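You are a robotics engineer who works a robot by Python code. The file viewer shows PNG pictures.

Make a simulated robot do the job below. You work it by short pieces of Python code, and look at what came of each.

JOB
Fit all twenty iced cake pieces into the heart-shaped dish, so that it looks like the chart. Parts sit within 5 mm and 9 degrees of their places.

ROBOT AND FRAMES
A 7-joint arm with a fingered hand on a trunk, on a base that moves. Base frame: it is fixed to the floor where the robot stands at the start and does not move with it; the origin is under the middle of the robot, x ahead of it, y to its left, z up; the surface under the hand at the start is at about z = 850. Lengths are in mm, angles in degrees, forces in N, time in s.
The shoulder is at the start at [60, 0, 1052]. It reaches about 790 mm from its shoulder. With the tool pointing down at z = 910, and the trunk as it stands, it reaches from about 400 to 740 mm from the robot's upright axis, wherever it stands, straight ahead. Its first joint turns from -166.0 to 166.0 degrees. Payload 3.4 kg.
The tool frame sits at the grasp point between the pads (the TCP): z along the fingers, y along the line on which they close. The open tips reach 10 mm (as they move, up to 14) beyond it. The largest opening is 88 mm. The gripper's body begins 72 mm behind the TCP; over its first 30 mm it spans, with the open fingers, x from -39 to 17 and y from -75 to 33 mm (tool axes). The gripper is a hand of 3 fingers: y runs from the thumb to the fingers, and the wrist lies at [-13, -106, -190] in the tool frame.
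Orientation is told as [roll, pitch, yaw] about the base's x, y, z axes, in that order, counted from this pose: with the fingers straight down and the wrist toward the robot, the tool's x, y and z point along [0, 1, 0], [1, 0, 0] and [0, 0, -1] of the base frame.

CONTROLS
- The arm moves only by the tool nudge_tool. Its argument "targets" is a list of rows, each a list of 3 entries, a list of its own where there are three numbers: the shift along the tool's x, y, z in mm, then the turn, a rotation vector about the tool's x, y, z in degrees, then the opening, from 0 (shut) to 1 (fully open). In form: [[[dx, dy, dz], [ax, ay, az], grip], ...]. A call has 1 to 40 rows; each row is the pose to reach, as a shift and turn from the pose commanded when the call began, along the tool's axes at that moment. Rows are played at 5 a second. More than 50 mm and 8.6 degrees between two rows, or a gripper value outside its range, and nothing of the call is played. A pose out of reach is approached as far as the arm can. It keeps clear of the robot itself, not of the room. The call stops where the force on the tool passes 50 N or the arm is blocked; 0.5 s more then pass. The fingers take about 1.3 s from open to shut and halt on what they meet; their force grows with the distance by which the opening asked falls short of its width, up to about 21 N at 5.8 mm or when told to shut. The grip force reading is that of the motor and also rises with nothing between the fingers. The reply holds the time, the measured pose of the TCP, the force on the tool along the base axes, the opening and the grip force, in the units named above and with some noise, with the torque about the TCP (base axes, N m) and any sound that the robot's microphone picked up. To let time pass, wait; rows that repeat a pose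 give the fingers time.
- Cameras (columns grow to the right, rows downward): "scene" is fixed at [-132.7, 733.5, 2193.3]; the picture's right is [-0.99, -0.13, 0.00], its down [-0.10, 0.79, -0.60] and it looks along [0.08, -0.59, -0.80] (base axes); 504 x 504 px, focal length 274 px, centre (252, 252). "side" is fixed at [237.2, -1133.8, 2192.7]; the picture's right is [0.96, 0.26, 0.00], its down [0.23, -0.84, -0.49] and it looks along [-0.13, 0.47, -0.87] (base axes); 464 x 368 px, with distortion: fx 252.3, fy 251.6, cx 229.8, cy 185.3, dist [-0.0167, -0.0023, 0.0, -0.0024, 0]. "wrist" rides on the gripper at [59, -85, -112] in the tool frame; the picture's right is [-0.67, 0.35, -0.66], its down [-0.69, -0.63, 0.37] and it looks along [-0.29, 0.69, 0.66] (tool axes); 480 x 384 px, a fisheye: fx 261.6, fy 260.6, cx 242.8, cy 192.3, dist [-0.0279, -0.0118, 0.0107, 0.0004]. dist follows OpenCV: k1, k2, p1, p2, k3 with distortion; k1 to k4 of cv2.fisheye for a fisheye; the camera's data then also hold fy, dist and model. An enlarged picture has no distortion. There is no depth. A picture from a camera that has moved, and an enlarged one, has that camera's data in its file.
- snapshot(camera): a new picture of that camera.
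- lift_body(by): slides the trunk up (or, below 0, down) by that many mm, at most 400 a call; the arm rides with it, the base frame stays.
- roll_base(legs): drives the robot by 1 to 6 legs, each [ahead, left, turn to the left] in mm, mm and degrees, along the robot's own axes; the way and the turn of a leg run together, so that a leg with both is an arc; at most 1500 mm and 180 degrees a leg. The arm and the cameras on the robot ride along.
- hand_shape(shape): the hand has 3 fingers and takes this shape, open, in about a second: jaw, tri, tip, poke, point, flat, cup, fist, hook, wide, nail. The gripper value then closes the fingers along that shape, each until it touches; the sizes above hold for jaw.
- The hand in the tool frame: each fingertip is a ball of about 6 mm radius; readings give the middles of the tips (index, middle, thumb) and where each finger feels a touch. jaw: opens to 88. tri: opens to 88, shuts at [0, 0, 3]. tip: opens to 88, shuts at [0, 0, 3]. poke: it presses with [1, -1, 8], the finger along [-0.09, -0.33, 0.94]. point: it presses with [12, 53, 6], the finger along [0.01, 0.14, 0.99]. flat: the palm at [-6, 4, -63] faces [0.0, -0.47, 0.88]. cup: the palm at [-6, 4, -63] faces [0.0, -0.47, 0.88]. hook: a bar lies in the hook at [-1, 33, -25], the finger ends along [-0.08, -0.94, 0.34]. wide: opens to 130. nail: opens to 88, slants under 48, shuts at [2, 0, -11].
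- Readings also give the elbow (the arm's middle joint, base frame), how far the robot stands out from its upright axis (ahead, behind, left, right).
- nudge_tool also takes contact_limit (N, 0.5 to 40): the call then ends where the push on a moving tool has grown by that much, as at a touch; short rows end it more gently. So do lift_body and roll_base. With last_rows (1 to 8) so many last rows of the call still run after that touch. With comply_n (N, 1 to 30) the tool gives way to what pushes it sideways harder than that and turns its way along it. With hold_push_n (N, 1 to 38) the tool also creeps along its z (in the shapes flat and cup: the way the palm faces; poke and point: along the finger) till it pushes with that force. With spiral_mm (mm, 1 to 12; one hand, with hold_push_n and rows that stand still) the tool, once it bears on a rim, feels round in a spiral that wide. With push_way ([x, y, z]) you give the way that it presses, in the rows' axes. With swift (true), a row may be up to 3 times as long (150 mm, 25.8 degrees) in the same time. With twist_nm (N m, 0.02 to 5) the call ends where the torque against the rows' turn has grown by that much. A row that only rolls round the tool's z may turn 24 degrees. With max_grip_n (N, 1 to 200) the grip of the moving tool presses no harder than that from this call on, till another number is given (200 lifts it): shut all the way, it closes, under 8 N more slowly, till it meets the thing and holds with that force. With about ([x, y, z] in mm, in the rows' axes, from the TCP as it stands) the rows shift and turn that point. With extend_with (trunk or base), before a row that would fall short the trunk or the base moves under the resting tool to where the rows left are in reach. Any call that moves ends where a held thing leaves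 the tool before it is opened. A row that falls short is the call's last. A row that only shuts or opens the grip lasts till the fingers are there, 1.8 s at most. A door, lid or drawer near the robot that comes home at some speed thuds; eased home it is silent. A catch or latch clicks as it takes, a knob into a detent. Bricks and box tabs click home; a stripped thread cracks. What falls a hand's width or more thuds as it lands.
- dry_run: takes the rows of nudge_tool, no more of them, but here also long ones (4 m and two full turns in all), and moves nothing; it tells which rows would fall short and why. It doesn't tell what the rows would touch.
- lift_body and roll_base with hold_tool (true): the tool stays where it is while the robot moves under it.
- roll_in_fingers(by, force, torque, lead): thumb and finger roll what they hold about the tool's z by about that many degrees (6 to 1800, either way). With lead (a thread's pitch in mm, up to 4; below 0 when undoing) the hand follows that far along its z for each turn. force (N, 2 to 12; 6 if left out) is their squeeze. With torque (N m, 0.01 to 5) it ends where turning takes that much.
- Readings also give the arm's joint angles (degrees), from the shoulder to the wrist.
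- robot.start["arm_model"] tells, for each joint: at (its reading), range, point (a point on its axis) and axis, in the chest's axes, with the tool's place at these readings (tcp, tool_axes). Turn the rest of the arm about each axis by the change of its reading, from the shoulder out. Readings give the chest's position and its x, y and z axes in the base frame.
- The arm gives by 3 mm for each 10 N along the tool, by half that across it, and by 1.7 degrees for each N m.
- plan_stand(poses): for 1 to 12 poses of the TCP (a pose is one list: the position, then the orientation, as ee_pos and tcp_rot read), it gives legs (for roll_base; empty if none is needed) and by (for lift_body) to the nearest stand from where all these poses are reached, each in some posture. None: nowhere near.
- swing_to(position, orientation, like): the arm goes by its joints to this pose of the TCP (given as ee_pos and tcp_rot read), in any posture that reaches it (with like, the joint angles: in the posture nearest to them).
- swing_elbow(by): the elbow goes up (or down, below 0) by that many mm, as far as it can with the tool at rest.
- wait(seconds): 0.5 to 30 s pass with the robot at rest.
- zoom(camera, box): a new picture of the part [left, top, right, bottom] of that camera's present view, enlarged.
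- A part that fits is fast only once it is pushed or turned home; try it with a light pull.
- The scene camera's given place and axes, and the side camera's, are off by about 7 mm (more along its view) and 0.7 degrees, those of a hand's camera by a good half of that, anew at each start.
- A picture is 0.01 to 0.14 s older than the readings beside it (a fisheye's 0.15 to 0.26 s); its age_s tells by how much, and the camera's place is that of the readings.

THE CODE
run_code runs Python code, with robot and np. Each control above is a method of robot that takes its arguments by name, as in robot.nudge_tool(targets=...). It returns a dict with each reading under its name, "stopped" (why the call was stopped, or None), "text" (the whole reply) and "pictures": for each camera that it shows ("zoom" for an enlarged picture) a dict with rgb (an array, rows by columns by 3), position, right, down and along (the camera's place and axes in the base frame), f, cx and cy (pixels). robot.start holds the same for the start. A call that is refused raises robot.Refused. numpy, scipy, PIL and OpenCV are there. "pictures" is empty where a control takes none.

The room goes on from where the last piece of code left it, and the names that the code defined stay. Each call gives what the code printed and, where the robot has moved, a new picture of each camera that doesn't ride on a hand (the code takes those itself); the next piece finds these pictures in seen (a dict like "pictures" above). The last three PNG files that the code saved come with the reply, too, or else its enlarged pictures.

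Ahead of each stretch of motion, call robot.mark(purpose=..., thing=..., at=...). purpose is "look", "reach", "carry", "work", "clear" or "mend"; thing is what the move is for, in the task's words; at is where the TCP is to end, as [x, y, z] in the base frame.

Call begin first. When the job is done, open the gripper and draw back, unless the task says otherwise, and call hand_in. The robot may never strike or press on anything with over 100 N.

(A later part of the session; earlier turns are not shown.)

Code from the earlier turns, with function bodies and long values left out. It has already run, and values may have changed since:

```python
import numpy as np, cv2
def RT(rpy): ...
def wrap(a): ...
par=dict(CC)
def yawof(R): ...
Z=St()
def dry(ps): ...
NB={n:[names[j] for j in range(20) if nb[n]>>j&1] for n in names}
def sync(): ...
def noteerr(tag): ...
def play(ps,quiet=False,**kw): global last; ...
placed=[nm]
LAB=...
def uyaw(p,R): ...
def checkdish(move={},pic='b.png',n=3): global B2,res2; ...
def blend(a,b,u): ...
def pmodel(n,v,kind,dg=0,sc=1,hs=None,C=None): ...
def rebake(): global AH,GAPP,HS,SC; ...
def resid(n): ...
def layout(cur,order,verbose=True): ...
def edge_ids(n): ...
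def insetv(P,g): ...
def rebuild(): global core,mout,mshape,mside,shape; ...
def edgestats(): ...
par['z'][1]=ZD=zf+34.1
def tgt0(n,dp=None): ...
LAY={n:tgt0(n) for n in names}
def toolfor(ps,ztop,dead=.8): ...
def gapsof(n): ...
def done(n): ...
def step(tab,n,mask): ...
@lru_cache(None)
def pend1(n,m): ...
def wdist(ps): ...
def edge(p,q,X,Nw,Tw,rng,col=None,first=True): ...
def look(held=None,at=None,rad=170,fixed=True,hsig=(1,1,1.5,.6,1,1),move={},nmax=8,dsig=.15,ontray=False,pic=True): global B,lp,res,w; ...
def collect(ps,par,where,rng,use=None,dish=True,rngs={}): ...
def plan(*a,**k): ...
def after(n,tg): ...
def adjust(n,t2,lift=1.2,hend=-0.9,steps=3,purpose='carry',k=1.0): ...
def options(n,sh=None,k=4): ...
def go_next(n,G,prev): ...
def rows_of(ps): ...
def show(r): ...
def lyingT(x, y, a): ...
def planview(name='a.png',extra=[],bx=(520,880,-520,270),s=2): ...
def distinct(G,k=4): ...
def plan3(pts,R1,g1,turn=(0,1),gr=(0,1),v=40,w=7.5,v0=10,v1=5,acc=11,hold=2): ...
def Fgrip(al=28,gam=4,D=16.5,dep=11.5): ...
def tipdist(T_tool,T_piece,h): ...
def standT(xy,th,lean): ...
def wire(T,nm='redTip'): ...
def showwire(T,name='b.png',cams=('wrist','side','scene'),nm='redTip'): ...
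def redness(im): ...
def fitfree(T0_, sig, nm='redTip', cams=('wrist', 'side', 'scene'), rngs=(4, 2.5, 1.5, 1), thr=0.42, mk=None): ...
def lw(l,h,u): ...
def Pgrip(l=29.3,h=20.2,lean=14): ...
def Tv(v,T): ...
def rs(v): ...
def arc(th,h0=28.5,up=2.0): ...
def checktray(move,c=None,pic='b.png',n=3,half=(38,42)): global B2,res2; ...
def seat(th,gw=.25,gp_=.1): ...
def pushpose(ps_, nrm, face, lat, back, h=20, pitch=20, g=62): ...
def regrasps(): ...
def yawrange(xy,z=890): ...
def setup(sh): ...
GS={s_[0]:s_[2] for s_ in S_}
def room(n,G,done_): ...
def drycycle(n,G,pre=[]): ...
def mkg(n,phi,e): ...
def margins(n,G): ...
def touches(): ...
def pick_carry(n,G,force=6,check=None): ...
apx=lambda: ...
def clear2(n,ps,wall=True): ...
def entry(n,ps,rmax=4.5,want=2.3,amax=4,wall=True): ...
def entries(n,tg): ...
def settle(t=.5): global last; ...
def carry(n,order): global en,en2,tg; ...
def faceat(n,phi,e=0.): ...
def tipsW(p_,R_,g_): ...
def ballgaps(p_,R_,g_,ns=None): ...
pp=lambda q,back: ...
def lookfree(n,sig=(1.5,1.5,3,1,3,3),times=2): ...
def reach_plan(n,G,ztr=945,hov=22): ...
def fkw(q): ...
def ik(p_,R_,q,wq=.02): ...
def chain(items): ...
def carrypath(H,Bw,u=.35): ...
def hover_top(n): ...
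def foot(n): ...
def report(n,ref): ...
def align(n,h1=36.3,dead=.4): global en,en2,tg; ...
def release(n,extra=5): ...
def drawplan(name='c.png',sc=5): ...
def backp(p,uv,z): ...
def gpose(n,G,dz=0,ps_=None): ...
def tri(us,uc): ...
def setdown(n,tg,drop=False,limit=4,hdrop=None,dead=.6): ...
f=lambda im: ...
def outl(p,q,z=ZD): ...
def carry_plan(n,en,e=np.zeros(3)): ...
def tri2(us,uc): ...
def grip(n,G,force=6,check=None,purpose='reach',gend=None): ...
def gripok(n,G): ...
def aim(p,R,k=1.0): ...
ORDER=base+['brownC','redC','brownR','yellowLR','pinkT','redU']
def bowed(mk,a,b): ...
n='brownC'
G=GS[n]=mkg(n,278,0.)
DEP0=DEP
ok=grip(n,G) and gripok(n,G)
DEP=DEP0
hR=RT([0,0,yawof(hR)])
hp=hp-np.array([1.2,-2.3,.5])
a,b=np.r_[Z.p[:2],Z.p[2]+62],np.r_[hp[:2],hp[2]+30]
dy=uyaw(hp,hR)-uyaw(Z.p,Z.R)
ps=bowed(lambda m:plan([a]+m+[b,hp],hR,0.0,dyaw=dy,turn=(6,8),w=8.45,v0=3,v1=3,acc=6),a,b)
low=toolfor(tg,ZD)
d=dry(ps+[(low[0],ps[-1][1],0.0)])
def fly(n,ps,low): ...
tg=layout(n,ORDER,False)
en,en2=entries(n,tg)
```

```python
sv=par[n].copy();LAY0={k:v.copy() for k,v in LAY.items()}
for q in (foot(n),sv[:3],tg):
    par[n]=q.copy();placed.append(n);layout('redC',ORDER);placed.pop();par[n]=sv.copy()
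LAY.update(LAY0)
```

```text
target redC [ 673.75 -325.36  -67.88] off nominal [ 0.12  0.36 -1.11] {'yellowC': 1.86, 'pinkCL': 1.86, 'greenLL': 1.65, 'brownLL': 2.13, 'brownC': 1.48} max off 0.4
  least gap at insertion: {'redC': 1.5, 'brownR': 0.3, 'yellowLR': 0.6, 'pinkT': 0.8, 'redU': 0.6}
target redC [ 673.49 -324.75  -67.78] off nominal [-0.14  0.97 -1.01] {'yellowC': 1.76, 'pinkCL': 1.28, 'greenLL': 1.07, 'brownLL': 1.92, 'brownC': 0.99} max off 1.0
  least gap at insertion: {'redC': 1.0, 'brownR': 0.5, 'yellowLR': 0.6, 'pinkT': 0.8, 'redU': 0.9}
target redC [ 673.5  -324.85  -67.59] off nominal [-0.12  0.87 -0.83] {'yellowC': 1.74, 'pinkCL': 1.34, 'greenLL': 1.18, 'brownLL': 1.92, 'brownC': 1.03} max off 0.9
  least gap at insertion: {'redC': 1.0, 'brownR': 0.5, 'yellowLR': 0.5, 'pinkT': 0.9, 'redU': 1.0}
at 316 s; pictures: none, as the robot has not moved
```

```python
t2=par[n][:3]+np.r_[(tg-foot(n))[:2]*.8,0.2]
r=adjust(n,t2,lift=1.2,hend=-.2);report(n,tg)
```

```text
{'time': 317.7, 'ee_pos': [691.5, -354.6, 885.3], 'wrist_force': [0.3, 0.4, 0.9], 'opening': 48.1, 'finger_force': 5.9, 'fingertips': [[5.4, 27.8, 2.9], [-9.4, 28.8, 2.0], [-0.3, -32.6, 2.2]], 'joint angles': [32.6, 52.0, 22.1, 67.9, -38.0, 96.0, 149.1], 'elbow': [489.9, -262.3, 1187.4]} ['mean force: [0.23, 0.44, 0.93]', 'touch: [[5.6, 24.5, 2.8], [-9.6, 25.8, 3.1], [0.5, -27.9, 1.6]]', 'trunk travel left (down, up): [-524.0, 66.0]']
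tool [ 692.14 -355.99  886.79] [  -1.49   -0.13 -151.22] -cmd [ 1.78 -1.74  0.95] [ 0.21  0.16 -0.  ] -ee [ 0.6 -1.4  1.5] -cam [ 1.7 -1.6  0.5] sd [0.13 0.15 0.08] dish [-0.02  0.02 -0.  ] 59/59 185/186 148/149
  held brownC [ 692.07 -355.95  -67.98  890.7    -1.59   -1.  ] slip [-0.04 -0.2  -0.43 -0.17  0.23  0.09] sd [0.12 0.13 0.42 0.13 0.4  0.32] 86/88 35/49 49/71
   yellowC [ 714.3  -301.07  -69.15] chg [-0.01 -0.02 -0.07] sd [0.08 0.11 0.28] 129/133 9/15 88/92
   pinkR [ 694.7  -403.66  -65.38] chg [-0.04 -0.1   0.13] sd [0.13 0.09 0.39] 56/56 81/90 40/51
  off target [ 0.78 -0.18] -0.64 height -0.17 gaps {'yellowC': 2.09, 'pinkR': 2.45}
  foot off [ 0.93 -0.2 ] -0.77 height -0.2 tilt [-1.6 -1. ] foot gaps {'yellowC': 3.15, 'pinkR': 1.47, 'wall': 39.73}
at 318 s; pictures: scene, side, a.png
```

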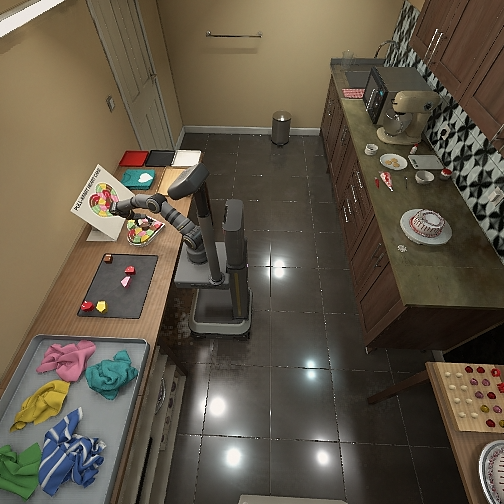

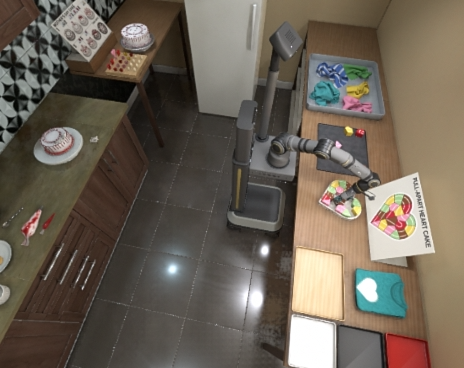

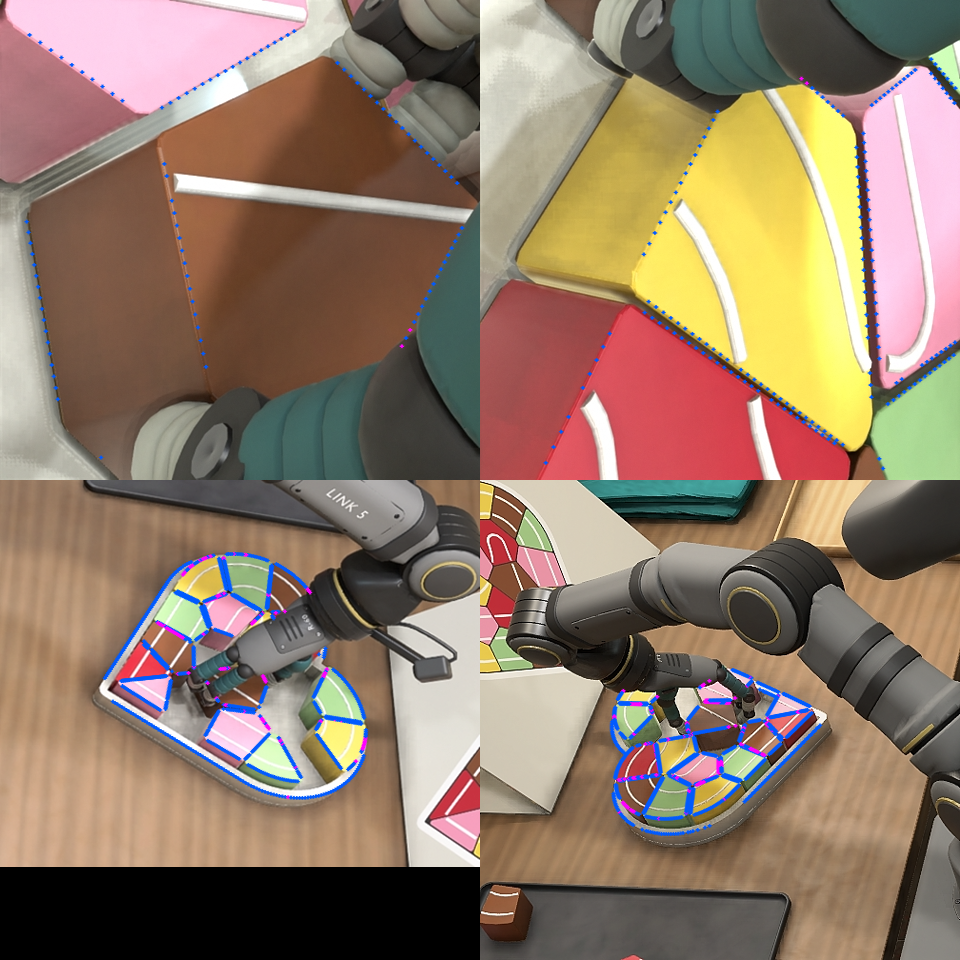

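```python
v=foot(n);par[n]=np.r_[(2*v[:2]+par[n][:2])/3,v[2]];done(n);prev=n
layout('redC',ORDER)
def cands(m,emax=6):
    out=[]
    for phi in range(0,360,2):
        best=None
        for e_ in np.arange(-emax,emax+.1,.5):
            g=mkg(m,phi,e_)
            if not np.isfinite(g).all() or abs(g[5])>1.2 or g[4]>70: continue
            a=g[6:9];wedge=(a[0]+a[1])/2-a[2] if False else None
            if abs(a[0]+a[1])/2>9 or abs(a[2])>9 or abs(a[0])>41 or abs(a[1])>41: continue
            mg=np.array(margins(m,g));mm=np.abs(mg).min(1)
            sc=abs(e_)*.5+abs(g[5])*2+abs(a[0]+a[1])/2*.3+abs(a[2])*.3+np.maximum(0,4-mm).sum()
            if best is None or sc<best[0]: best=(sc,g,mm)
        if best: out.append(best)
    keep=[o for i,o in enumerate(out) if all(o[0]<=q[0] for q in out if abs(wrap(q[1][1]-o[1][1]))<=12)]
    return keep
CA={}
for m in ['redC','brownR','yellowLR','pinkT','redU']:
    CA[m]=cands(m)
    for sc,g,mm in CA[m]:
        A_=gpose(m,g);B_=gpose(m,g,10,LAY[m]);print(m,'sc %.1f'%sc,g[1:].round(1),'margins',mm,'pick %.0f/%d place %.0f/%d'%(uyaw(*A_),wdist([A_+(0,)])[0],uyaw(*B_),wdist([B_+(0,)])[0]),room(m,g,placed)[0])
```

```text
target redC [ 673.59 -324.9   -68.12] off nominal [-0.02  0.81 -1.35] {'yellowC': 1.79, 'pinkCL': 1.49, 'greenLL': 1.19, 'brownLL': 2.04, 'brownC': 1.16} max off 0.8
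  least gap at insertion: {'redC': 1.2, 'brownR': 0.4, 'yellowLR': 0.6, 'pinkT': 0.6, 'redU': 0.7}
redC sc 4.7 [ 0.   1.  -3.2 38.5  0.  -0.  -0.   0.5] margins [12. 12.  0.] pick 99/400 place -68/342 {}
redC sc 13.4 [ 80.   -5.5   1.2  46.5  -1.1  17.9 -35.1   6.1] margins [ 7.   0.  11.5] pick 179/502 place 12/351 {}
redC sc 7.7 [122.    0.5  -4.4  51.   -0.3  28.4 -24.1  -2.5] margins [3.  3.5 0. ] pick -139/500 place 54/419 {}
redC sc 2.8 [180.    1.    1.9  36.1   0.2  26.8 -29.6   0. ] margins [ 3.5  3.  12. ] pick -81/423 place 112/504 {}
redC sc 12.5 [238.    1.   -4.1  48.4   1.   15.9 -31.2   7.1] margins [5.  2.5 0. ] pick -23/321 place -190/524 {}
redC sc 11.0 [252.    6.   -3.2  48.8  -0.5   1.9   1.9  -3.4] margins [10.   2.5  0. ] pick -9/307 place -176/516 {}
brownR sc 1.5 [ 2.  -0.5 -0.6 47.2 -0.1  5.  -4.9  3.2] margins [12.   5.  11.5] pick 91/546 place -64/444 {}
brownR sc 3.2 [104.    0.    0.1  34.   -0.3   1.    1.    7.9] margins [12 12 12] pick -167/642 place 38/512 {}
brownR sc 2.9 [180.    3.    0.3  47.6   0.3  -1.2  -1.2  -1.4] margins [ 8.5  4.  10.5] pick -91/557 place 114/624 {}
brownR sc 3.7 [278.    0.   -0.3  33.9   0.5  -1.9  -1.9  -7. ] margins [12 12 12] pick 7/432 place -148/584 {}
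yellowLR sc 5.7 [ 72.    2.    0.9  42.   -0.1  28.5 -26.3   8.7] margins [ 3.   3.5 12. ] pick 36/471 place 5/356 {}
yellowLR sc 11.6 [104.   -2.   -3.   49.6   0.9  -3.5  -3.5   2.7] margins [12.  1.  0.] pick 68/489 place 37/414 {}
yellowLR sc 7.4 [176.    0.   -2.1  61.8  -1.    4.    4.    0.8] margins [4. 4. 0.] pick 140/613 place 109/520 {}
yellowLR sc 6.7 [244.   -3.   -2.2  44.3   0.2  -0.7  -0.7   2.2] margins [12.  9.  0.] pick 208/683 place -183/518 {}
yellowLR sc 7.4 [280.    6.    1.2  46.4   0.2  35.  -36.7  -0.5] margins [2.5 2.  4. ] pick -116/670 place -147/477 {}
yellowLR sc 17.0 [318.   -5.5  -3.4  56.8   0.9  -3.  -14.5   5.9] margins [12.  0.  0.] pick -78/621 place -109/401 {}
pinkT sc 9.4 [  8.    4.    3.3  35.    0.1  39.9 -35.4   8. ] margins [ 1.5  2.5 12. ] pick 7/333 place -60/406 {}
pinkT sc 6.9 [180.   -5.5  -4.4  38.   -0.    0.    0.   -0.5] margins [12. 12.  0.] pick 179/531 place 112/577 {}
pinkT sc 11.7 [278.   -3.   -2.8  62.8   0.6   7.4  -3.2  -1.2] margins [0.  4.5 0. ] pick -83/470 place -150/551 {}
redU sc 12.6 [ 30.    5.   -2.4  51.1   0.7  15.7 -31.2  -1.1] margins [5.5 2.  0. ] pick 144/685 place -37/391 {}
redU sc 10.4 [ 46.    3.5   0.3  49.5   0.2  -0.3 -10.7  -8.7] margins [4.  0.  7.5] pick 160/708 place -21/393 {}
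redU sc 7.2 [104.    0.    0.5  50.9   0.6  20.4  -6.6   0.1] margins [0.  4.5 8.5] pick -142/744 place 37/469 {}
redU sc 7.4 [152.    5.5  -2.6  45.9  -0.1   0.6   0.6  -0.6] margins [ 8.5 12.   0. ] pick -94/710 place 85/549 {}
redU sc 3.1 [234.    0.   -1.   49.   -0.2   0.7   0.7   8.3] margins [6.5 6.  8. ] pick -12/565 place -193/599 {}
redU sc 8.4 [262.    3.   -2.1  52.4  -0.1  21.9 -27.3  -1.6] margins [4.5 2.5 0. ] pick 16/537 place -165/578 {}
redU sc 6.8 [284.    2.5  -0.8  51.4   0.   -0.1  -0.1   6.6] margins [2.5 2.  4. ] pick 38/534 place -143/547 {}
redU sc 10.0 [300.    4.5  -0.8  51.4  -0.   24.5 -16.1   0. ] margins [1.5 5.5 0. ] pick 54/542 place -127/522 {}
redU sc 9.3 [332.   -5.    1.7  44.1  -0.1  26.8 -28.9  -0.6] margins [ 2.  0. 12.] pick 86/591 place -95/455 {}
at 318 s; pictures: none, as the robot has not moved
```

```python
n='redC';G=GS[n]=mkg(n,180,1.);GS['yellowLR']=mkg('yellowLR',72,2.);GS['redU']=mkg('redU',284,2.3);GS['brownR']=mkg('brownR',2,-.3)
print(chain([(n,G),('brownR',GS['brownR'])]))
ps=reach_plan(n,G);print(len(ps),wdist(ps).round())
ok=go_next(n,G,prev);print(ok)
```

```text
([6, 14, 20, 27], 'every row is in reach')
16 [512. 511. 500. 480. 463. 448. 437. 430. 425. 426. 430. 427. 425. 424. 424. 424.]
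{'time': 322.2, 'ee_pos': [655.4, -20.7, 905.3], 'wrist_force': [-0.2, 0.2, -0.3], 'opening': 45.8, 'finger_force': 0.0, 'fingertips': [[4.8, 29.1, 2.7], [-8.6, 28.8, 2.6], [0.6, -28.8, 2.8]], 'joint angles': [2.5, 36.5, 42.8, 99.3, -53.5, 85.5, 145.8], 'elbow': [460.2, -135.8, 1244.1]} ['mean force: [0.3, -0.02, -0.68]', 'trunk travel left (down, up): [-524.0, 66.0]']
tool [656.74 -20.29 907.7 ] [ -0.02  -0.3  -81.07] -cmd [0.91 0.54 1.84] [-0.02 -0.3   0.22] -ee [1.3 0.4 2.4] -cam [0.5 0.5 2.2] sd [0.15 0.19 0.18] dish [ 0.04 -0.04 -0.01] 146/147 10/10 96/96
   redC [655.82 -18.32  98.87] chg [-0.39 -0.12  0.16] sd [0.16 0.13 0.37] 86/89 37/43 31/50
dish [0.   0.08 0.  ]
   yellowC [ 714.64 -301.47  -68.85] chg [ 0.34 -0.41  0.3 ] sd [0.14 0.17 0.48] 88 98% clear -0.03 off [ 1.   1.  -2.1]
   pinkR [ 694.59 -403.34  -65.05] chg [-0.11  0.32  0.33] sd [0.16 0.15 0.54] 83 93% clear -0.19 off [-0.2 -0.7  1.7]
   brownC [ 692.32 -355.24  -69.11] chg [-0.13  1.32 -1.13] sd [0.17 0.16 0.63] 96 89% clear 1.40 off [ 0.   1.9 -2.3]
{'yellowC': 1.4, 'pinkR': 2.38}
True
at 322 s; pictures: scene, side, a.png, b.png
```

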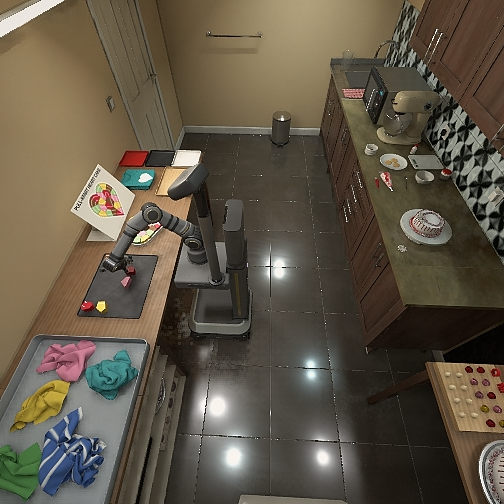

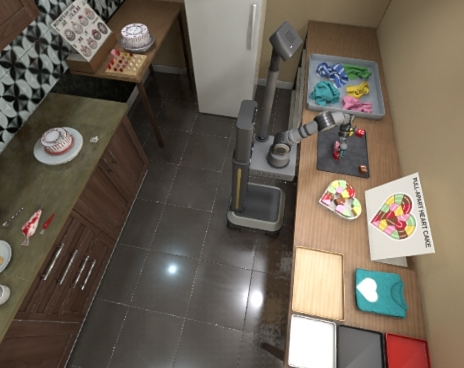

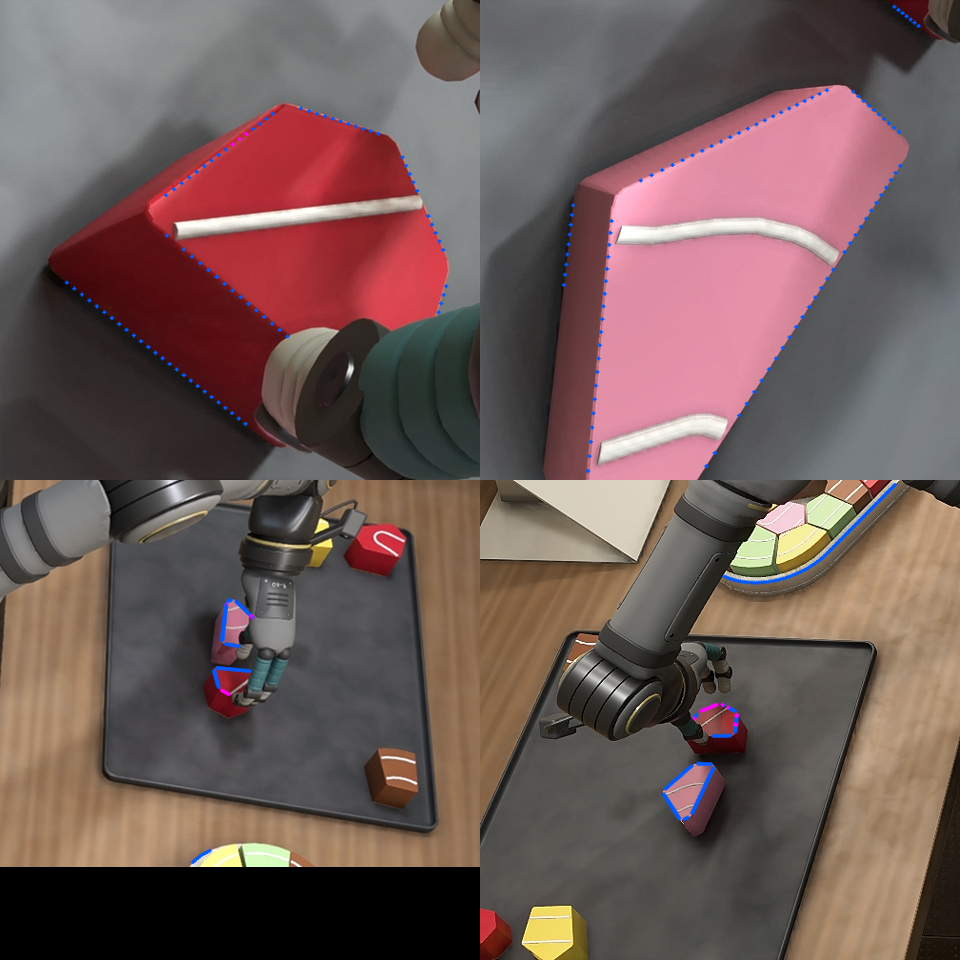

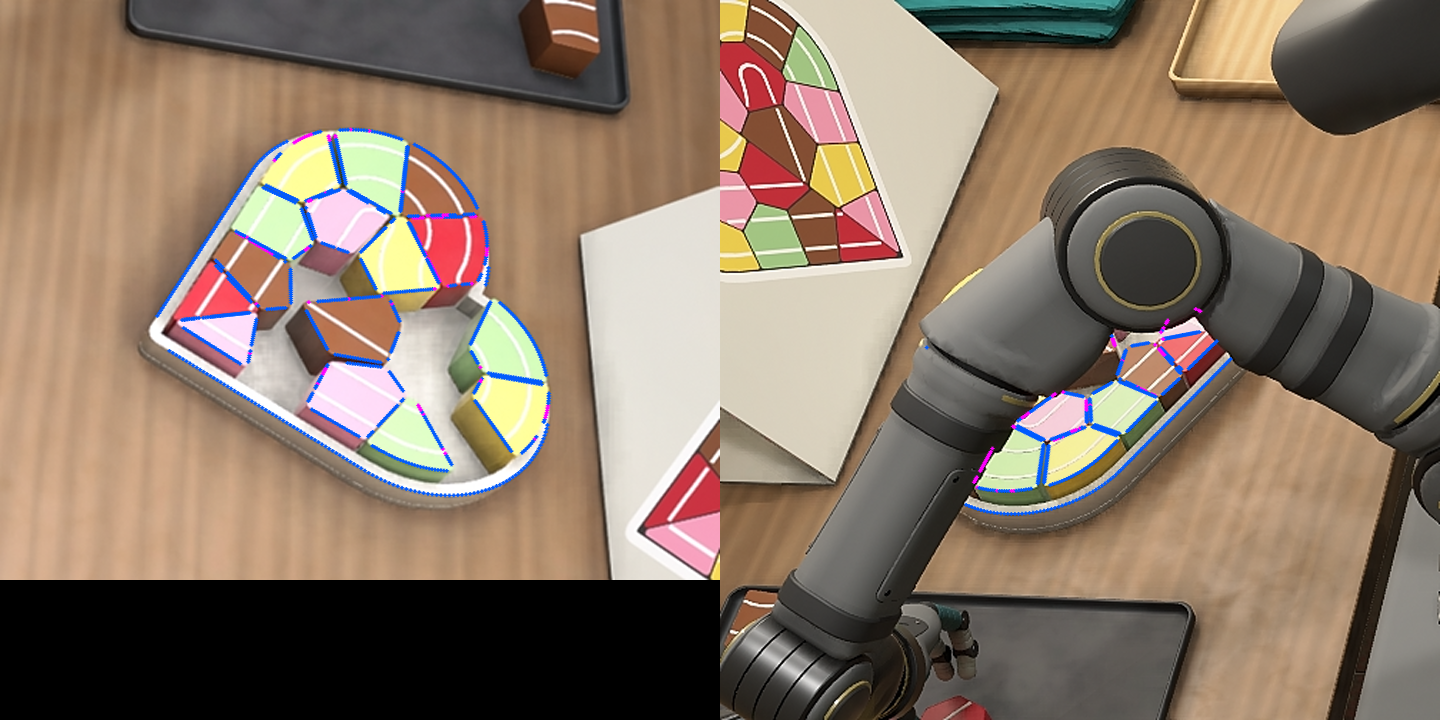

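```python
checkdish({'brownC':(.6,.6,1.2)},n=5)
tg=layout(n,ORDER);en,en2=entries(n,tg);drawplan('c.png')
```

```text
dish [-0.    0.03 -0.  ]
   brownC [ 692.31 -355.2   -69.21] chg [-0.01  0.04 -0.1 ] sd [0.16 0.15 0.58] 95 89% clear 1.35 off [-0.   1.9 -2.4]
target redC [ 673.21 -324.21  -69.09] off nominal [-0.46  1.43 -2.31] {'yellowC': 2.15, 'pinkCL': 0.64, 'greenLL': 0.3, 'brownLL': 1.76, 'brownC': 0.5} max off 1.5
  least gap at insertion: {'redC': 0.3, 'brownR': 0.4, 'yellowLR': 0.6, 'pinkT': 0.4, 'redU': 0.8}
  entry [ 0.34  0.09 -0.08] clear 0.49 then [ 0.34  0.09 -0.08] clear 0.49
at 322 s; pictures: b.png, c.png
```

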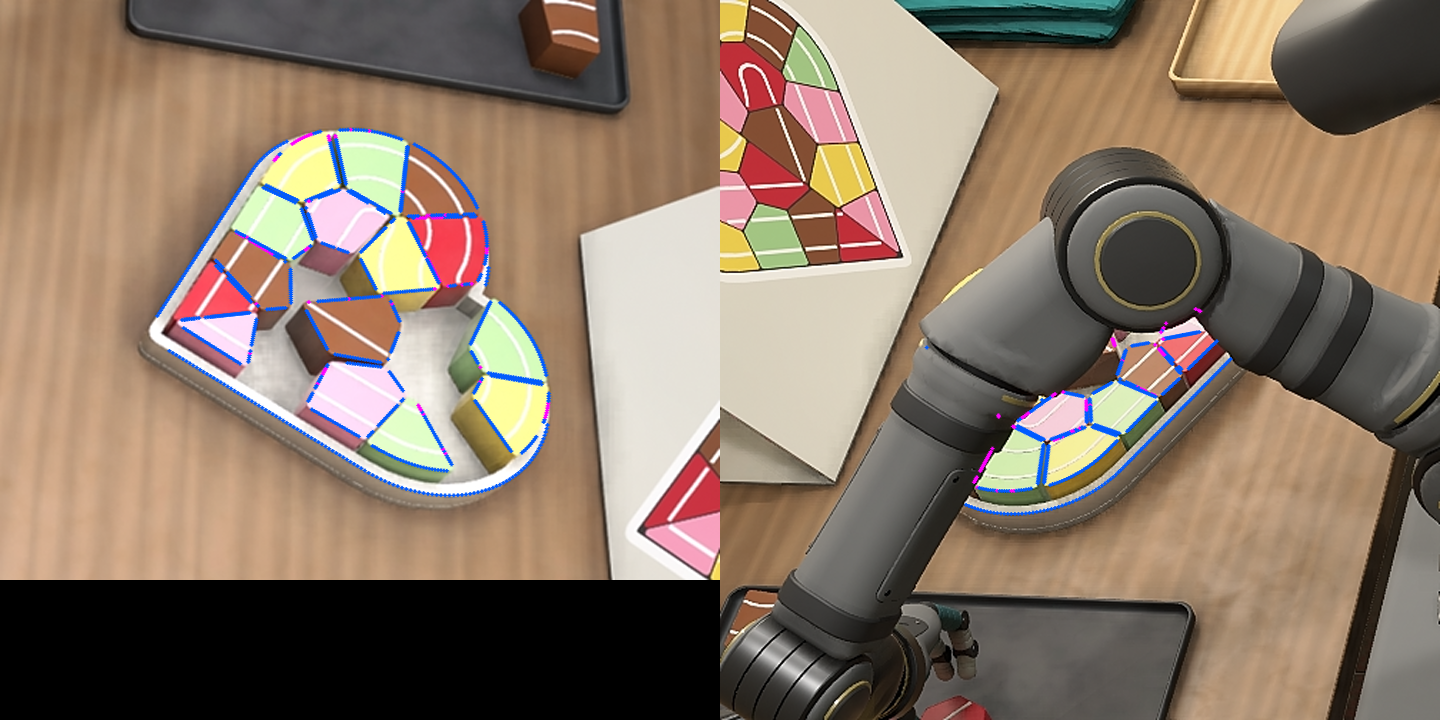

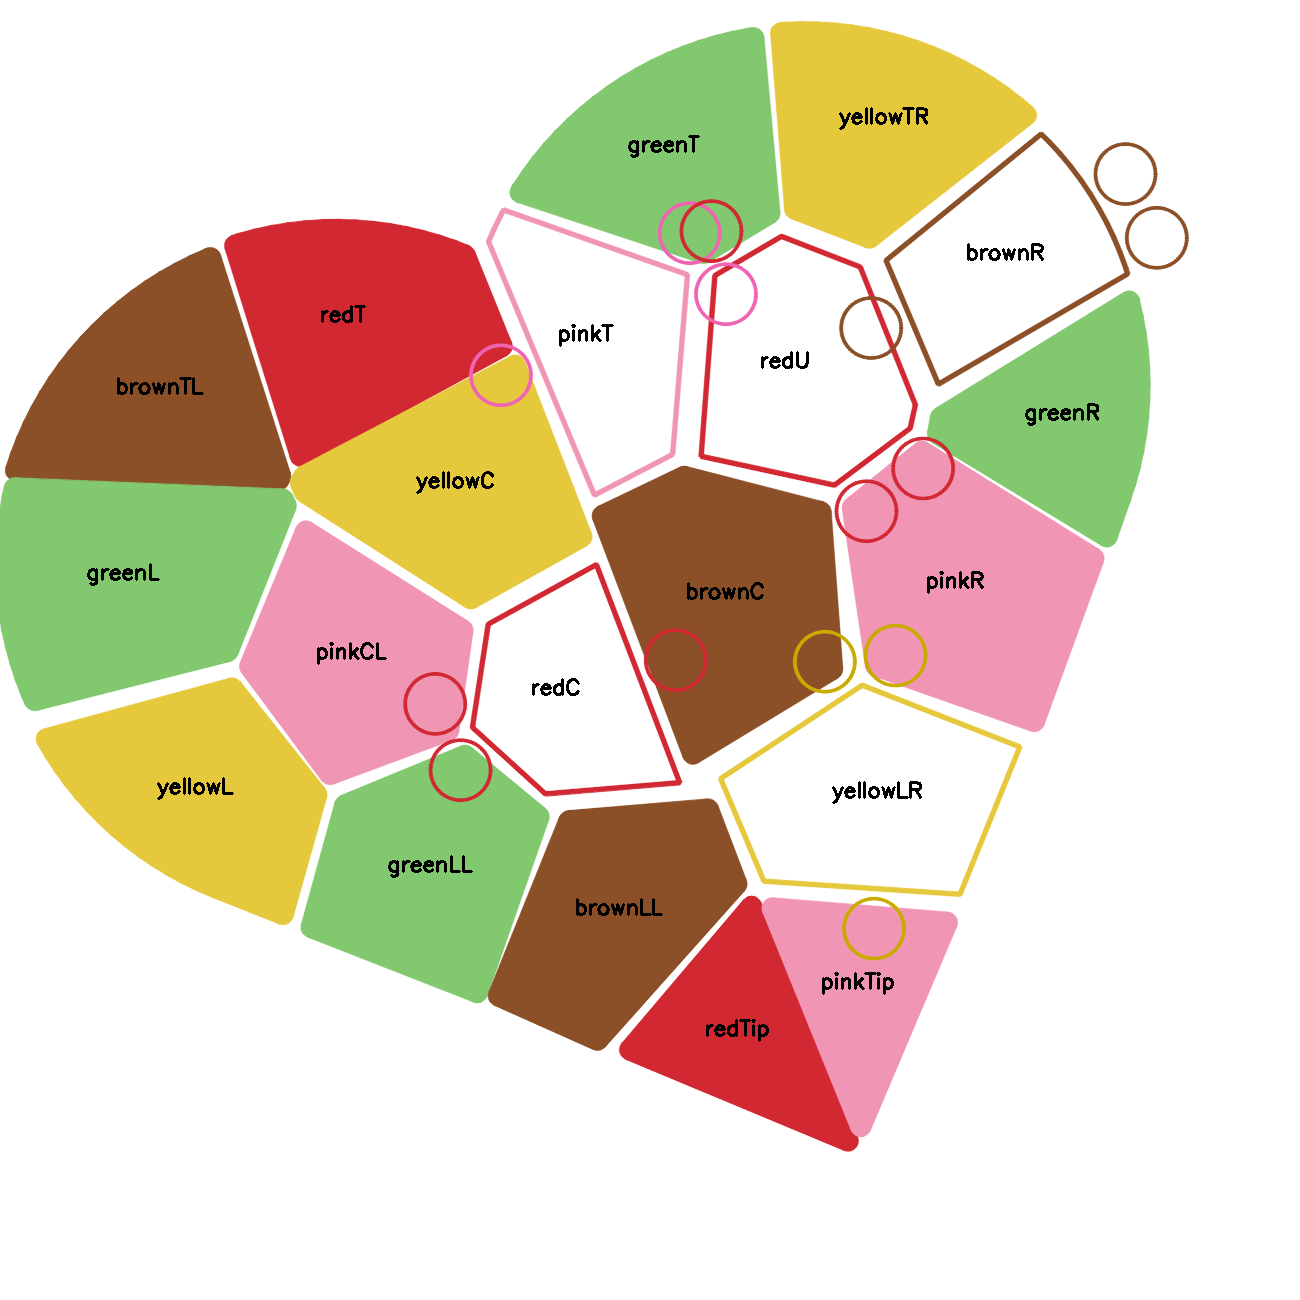

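```python
ok=grip(n,G,check=1.1) and gripok(n,G);print(ok)
```

```text
tool [657.41 -20.67 884.82] [  0.08   0.18 -81.11] -cmd [1.26 0.37 1.94] [ 0.06 -0.01  0.14] -ee [0.9 0.2 1.1] -cam [0.8 0.4 0.6] sd [0.14 0.15 0.13] dish [ 0.04 -0.   -0.01] 160/166 10/10 92/92
   redC [655.88 -18.3   98.85] chg [ 0.05  0.01 -0.02] sd [0.15 0.12 0.38] 100/102 34/44 30/42
  before closing, off (tool axes) [-0.15  0.25  0.96]
{'time': 325.0, 'ee_pos': [656.5, -21.0, 883.6], 'wrist_force': [-0.2, -1.0, -0.3], 'opening': 32.0, 'finger_force': 6.3, 'fingertips': [[5.6, 21.8, 3.2], [-9.0, 22.5, 2.9], [-0.4, -23.3, 2.0]], 'joint angles': [1.5, 39.1, 41.2, 99.8, -54.8, 83.0, 147.7], 'elbow': [466.2, -135.5, 1234.3]} ['mean force: [-0.14, -0.36, -0.1]', 'touch: [[4.2, 18.3, 3.3], [-6.5, 17.7, 3.6], [0.6, -17.9, 2.6]]', 'trunk travel left (down, up): [-524.0, 66.0]']
tool [657.42 -21.   883.07] [  0.08   0.2  -81.11] -cmd [1.27 0.04 0.19] [0.07 0.02 0.14] -ee [ 0.9  0.  -0.5] -cam [ 0.8  0.2 -1. ] sd [0.14 0.16 0.14] dish [-0.01 -0.03  0.  ] 166/173 10/10 92/92
   redC [655.9  -18.72  99.2  888.77   0.63  -0.02] chg [ 0.03 -0.42  0.35 -0.1   0.63 -0.02] sd [0.17 0.17 0.46 0.15 0.29 0.4 ] 82/88 32/43 24/44
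  err [1.27 0.04 0.19] in hand [-1.1 -2.5 -5.7] planned [-1.  -1.9 -5. ] turn -0.3
  touches 3 width 0.1
True
at 325 s; pictures: scene, side, a.png
```

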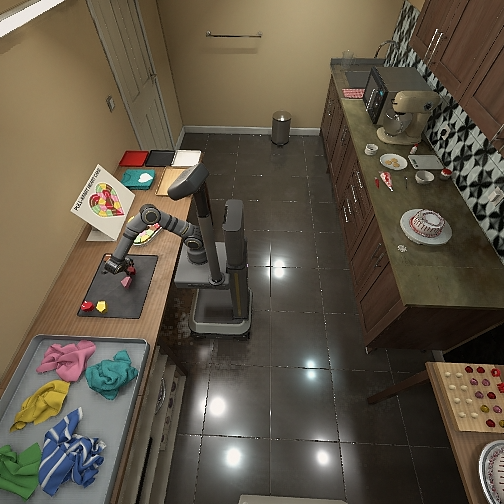

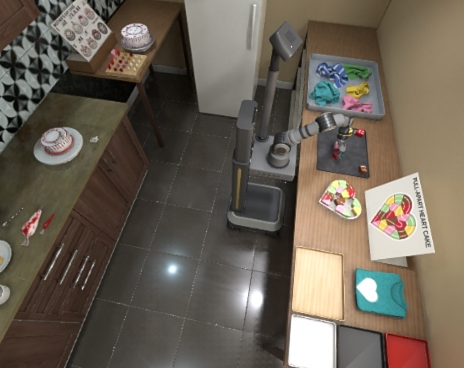

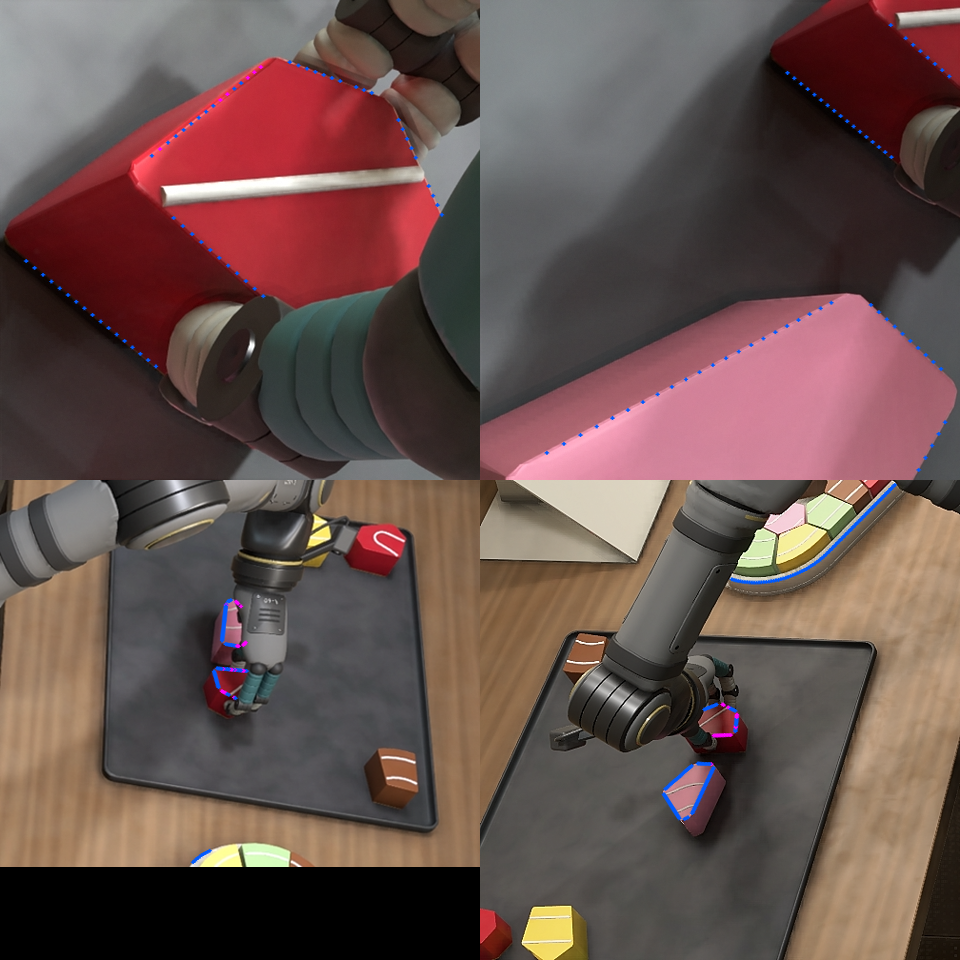

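```python
HOV=9
tg=layout(n,ORDER,False);en,en2=entries(n,tg)
ps=carry_plan(n,en,np.array([1.3,-1.8,.2]));ps=ps+[ps[-1]];low=toolfor(tg,ZD+15);print(len(ps),wdist(ps).round())
d=dry(ps+[(low[0],ps[-1][1],0.0)]);print(d)
if 'every' in d: fly(n,ps,low)
```

```text
target redC [ 673.21 -324.21  -69.09] off nominal [-0.49  1.48 -2.31] {'yellowC': 2.15, 'pinkCL': 0.64, 'greenLL': 0.3, 'brownLL': 1.76, 'brownC': 0.5} max off 1.6
  entry [ 0.34  0.09 -0.08] clear 0.49 then [ 0.34  0.09 -0.08] clear 0.49
32 [422. 423. 425. 416. 402. 389. 377. 366. 357. 352. 350. 351. 357. 364. 372. 381. 392. 404. 416. 430. 443. 457. 470. 483. 495. 504. 508. 506. 505. 505. 505. 505.]
every row is in reach
{'time': 331.6, 'ee_pos': [668.8, -322.0, 929.7], 'wrist_force': [-0.4, -0.7, -0.2], 'opening': 31.5, 'finger_force': 6.1, 'fingertips': [[6.3, 20.9, 3.2], [-9.0, 22.5, 2.9], [0.6, -23.6, 2.6]], 'joint angles': [73.8, 77.9, 87.4, 70.9, -42.0, 102.6, -104.2], 'elbow': [410.1, -394.5, 1103.9]} ['mean force: [0.02, -0.28, -0.18]', 'touch: [[4.2, 18.3, 2.7], [-7.0, 18.5, 2.5], [0.3, -17.4, 3.3]]', 'trunk travel left (down, up): [-524.0, 66.0]']
tool [ 671.11 -323.18  930.28] [  0.13  -0.2  110.56] -cmd [ 0.81 -2.91  0.77] [ 0.13 -0.2   0.04] -ee [ 2.3 -1.2  0.6] -cam [ 0.7 -1.  -0.2] sd [0.18 0.19 0.1 ] dish [-0.05  0.07  0.01] 96/96 146/160 171/171
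  held redC [ 672.52 -324.78  -69.7   936.3    -1.17   -0.31] slip [-0.55  0.36 -0.58  0.33 -0.9  -0.38] sd [0.13 0.23 0.49 0.24 0.36 0.54] 106/106 11/18 21/29
   yellowC [ 714.53 -301.37  -68.68] chg [-0.12  0.14  0.13] sd [0.11 0.11 0.36] 54/68 0/6 75/83
   pinkCL [ 680.34 -281.11  -68.49] chg [-0.01  0.09 -0.04] sd [0.18 0.17 0.58] 0/0 0/0 63/81
   greenLL [ 637.65 -295.69  -66.41] chg [-0.07 -0.06 -0.04] sd [0.09 0.1  0.3 ] 106/106 13/16 78/86
   brownLL [ 629.04 -333.13  -68.92] chg [-0.12 -0.01  0.16] sd [0.09 0.09 0.3 ] 90/118 47/63 51/76
   brownC [ 692.27 -355.08  -69.59] chg [-0.04  0.13 -0.38] sd [0.07 0.07 0.18] 228/231 63/66 0/0
  off entry [-1.03 -0.65] -0.53 height 45.4 depth -6.0
  foot off [-0.85 -1.33] -0.53 height 45.4 tilt [-1.2 -0.3] foot gaps {'yellowC': 3.07, 'pinkCL': 1.93, 'greenLL': 0.62, 'brownLL': 1.0, 'brownC': -0.66, 'wall': 41.95}
at 332 s; pictures: scene, side, a.png
```

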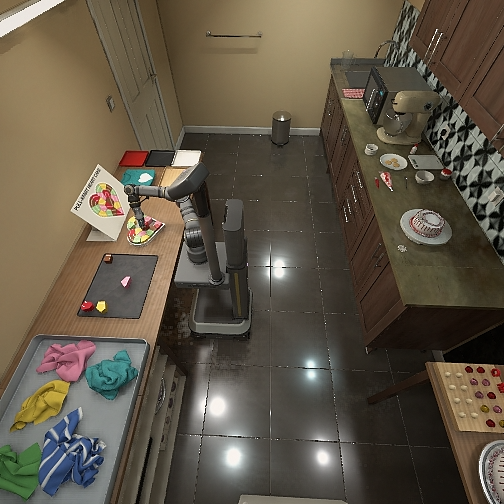

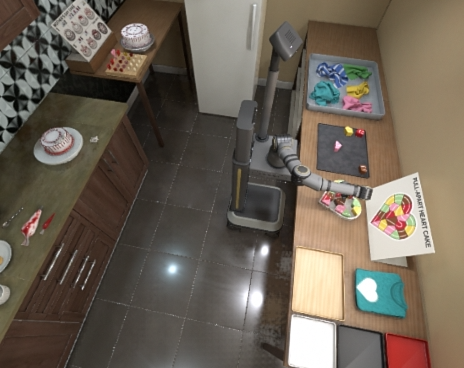

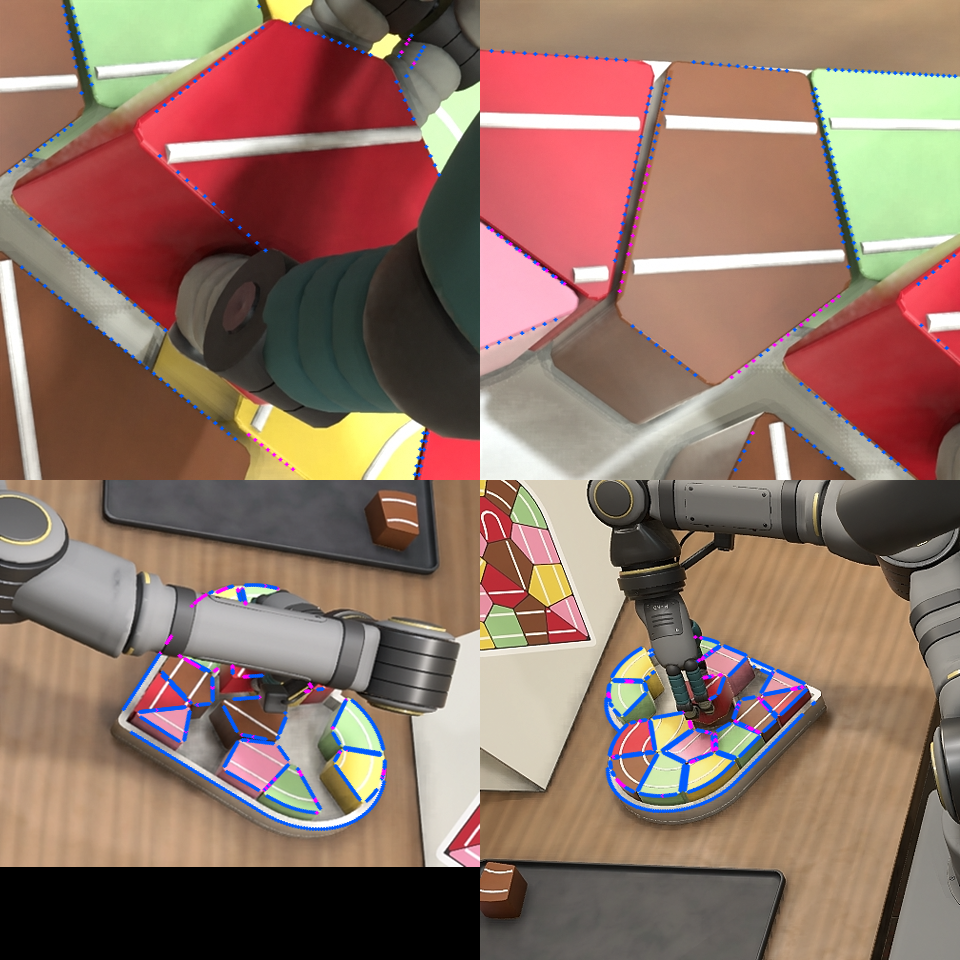

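```python
align(n)
```

```text
target redC [ 673.15 -324.09  -69.45] off nominal [-0.5   1.51 -2.68] {'yellowC': 2.04, 'pinkCL': 0.56, 'greenLL': 0.14, 'brownLL': 1.66, 'brownC': 0.46} max off 1.6
  entry [ 0.43  0.07 -0.12] clear 0.41 then [ 0.43  0.07 -0.12] clear 0.41
tool [ 671.84 -322.31  920.65] [  0.04  -0.66 110.55] -cmd [ 0.79 -2.55  0.05] [ 0.07  0.22 -0.12] -ee [ 0.6 -2.3 -0.1] -cam [-0.6 -3.2 -0.3] sd [0.17 0.18 0.1 ] dish [-0.03  0.01  0.  ] 57/57 148/156 172/172
  held redC [ 673.25 -323.97  -69.63  926.7    -0.85   -0.13] slip [-0.01 -0.01  0.08  0.05 -0.15  0.1 ] sd [0.1  0.21 0.38 0.21 0.31 0.47] 139/139 9/15 12/29
   yellowC [ 714.49 -301.37  -68.56] chg [-0.05 -0.01  0.12] sd [0.12 0.12 0.33] 38/46 0/0 71/74
   pinkCL [ 680.3  -281.07  -68.56] chg [-0.04  0.04 -0.07] sd [0.17 0.16 0.45] 0/0 0/0 64/83
   greenLL [ 637.61 -295.68  -66.43] chg [-0.04  0.01 -0.02] sd [0.09 0.1  0.29] 113/113 0/0 76/86
   brownLL [ 629.06 -333.06  -68.72] chg [0.02 0.07 0.2 ] sd [0.1  0.09 0.28] 116/132 50/61 51/76
   brownC [ 692.34 -355.05  -69.62] chg [ 0.07  0.03 -0.03] sd [0.08 0.07 0.18] 207/211 62/67 1/4
  foot off [-0.26 -0.44] -0.06 height 35.8 tilt [-0.9 -0.1] foot gaps {'yellowC': 1.98, 'pinkCL': 0.92, 'greenLL': 0.52, 'brownLL': 1.66, 'brownC': 0.08, 'wall': 42.2}
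at 334 s; pictures: scene, side, a.png
```

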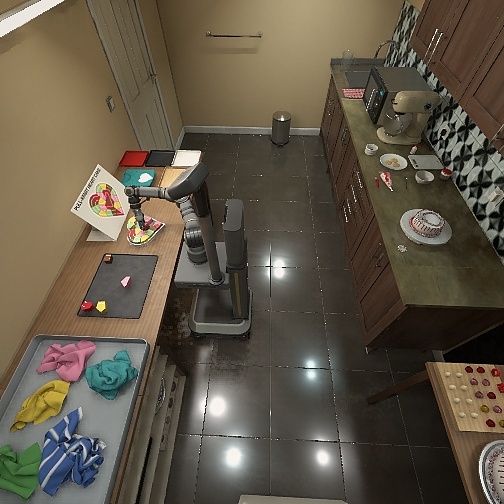

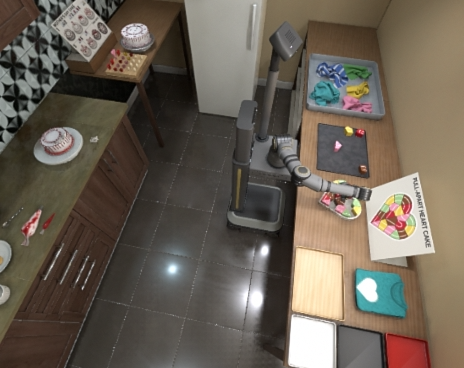

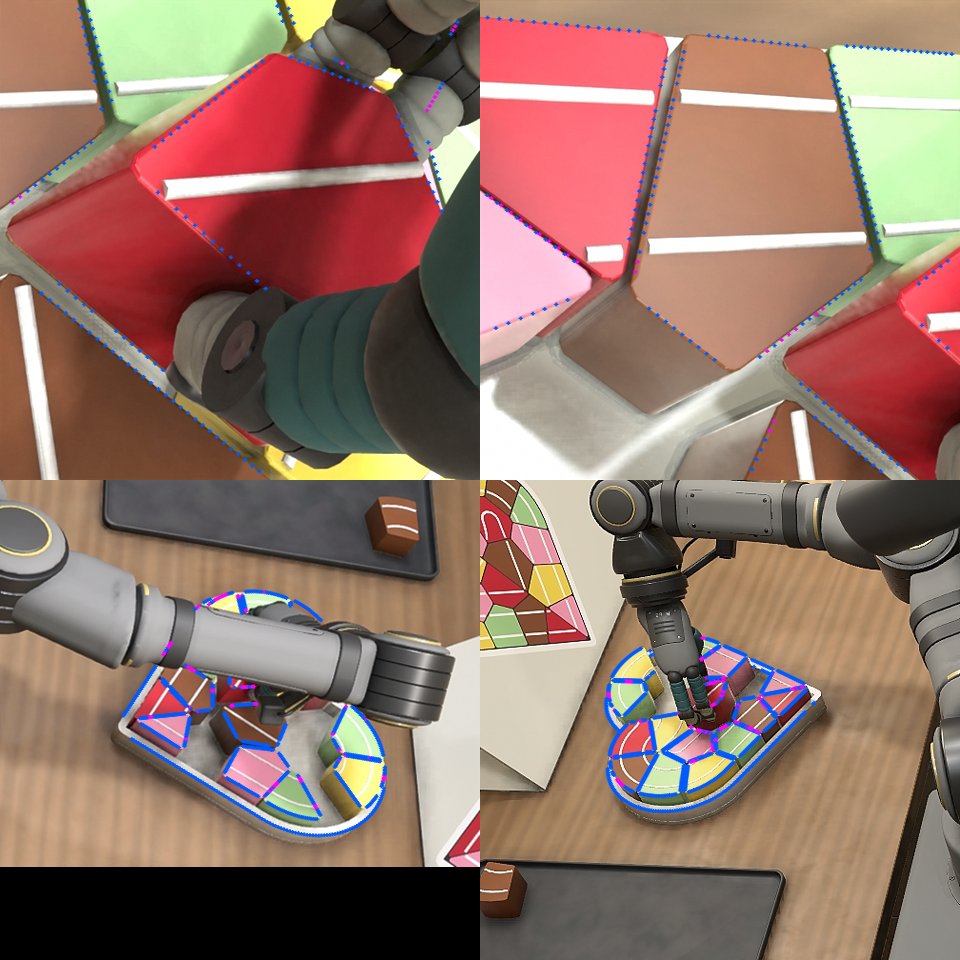

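```python
sv=par['brownC'].copy();LAY0={k:v.copy() for k,v in LAY.items()}
for dq in ([0,0,0],[.2,-.5,1],[.35,-.9,2],[-.5,-.9,2]):
    par['brownC']=sv+dq;print(dq);layout(n,ORDER)
par['brownC']=sv;LAY.update(LAY0)
```

```text
[0, 0, 0]
target redC [ 673.14 -324.06  -69.47] off nominal [-0.48  1.52 -2.71] {'yellowC': 1.97, 'pinkCL': 0.58, 'greenLL': 0.15, 'brownLL': 1.56, 'brownC': 0.47} max off 1.6
  least gap at insertion: {'redC': 0.2, 'brownR': 0.4, 'yellowLR': 0.7, 'pinkT': 0.3, 'redU': 0.7}
[0.2, -0.5, 1]
target redC [ 673.33 -324.4   -68.57] off nominal [-0.28  1.18 -1.81] {'yellowC': 2.08, 'pinkCL': 1.03, 'greenLL': 0.66, 'brownLL': 1.99, 'brownC': 0.77} max off 1.2
  least gap at insertion: {'redC': 0.7, 'brownR': 0.4, 'yellowLR': 0.7, 'pinkT': 0.4, 'redU': 0.7}
[0.35, -0.9, 2]
target redC [ 673.42 -324.7   -67.75] off nominal [-0.2   0.87 -0.98] {'yellowC': 1.92, 'pinkCL': 1.19, 'greenLL': 1.05, 'brownLL': 1.99, 'brownC': 0.96} max off 0.9
  least gap at insertion: {'redC': 1.0, 'brownR': 0.4, 'yellowLR': 0.7, 'pinkT': 0.5, 'redU': 0.7}
[-0.5, -0.9, 2]
target redC [ 673.33 -324.53  -67.8 ] off nominal [-0.28  1.05 -1.03] {'yellowC': 1.92, 'pinkCL': 1.03, 'greenLL': 0.86, 'brownLL': 1.93, 'brownC': 0.81} max off 1.1
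  least gap at insertion: {'redC': 0.8, 'brownR': 0.5, 'yellowLR': 0.7, 'pinkT': 0.7, 'redU': 1.0}
at 334 s; pictures: none, as the robot has not moved
```

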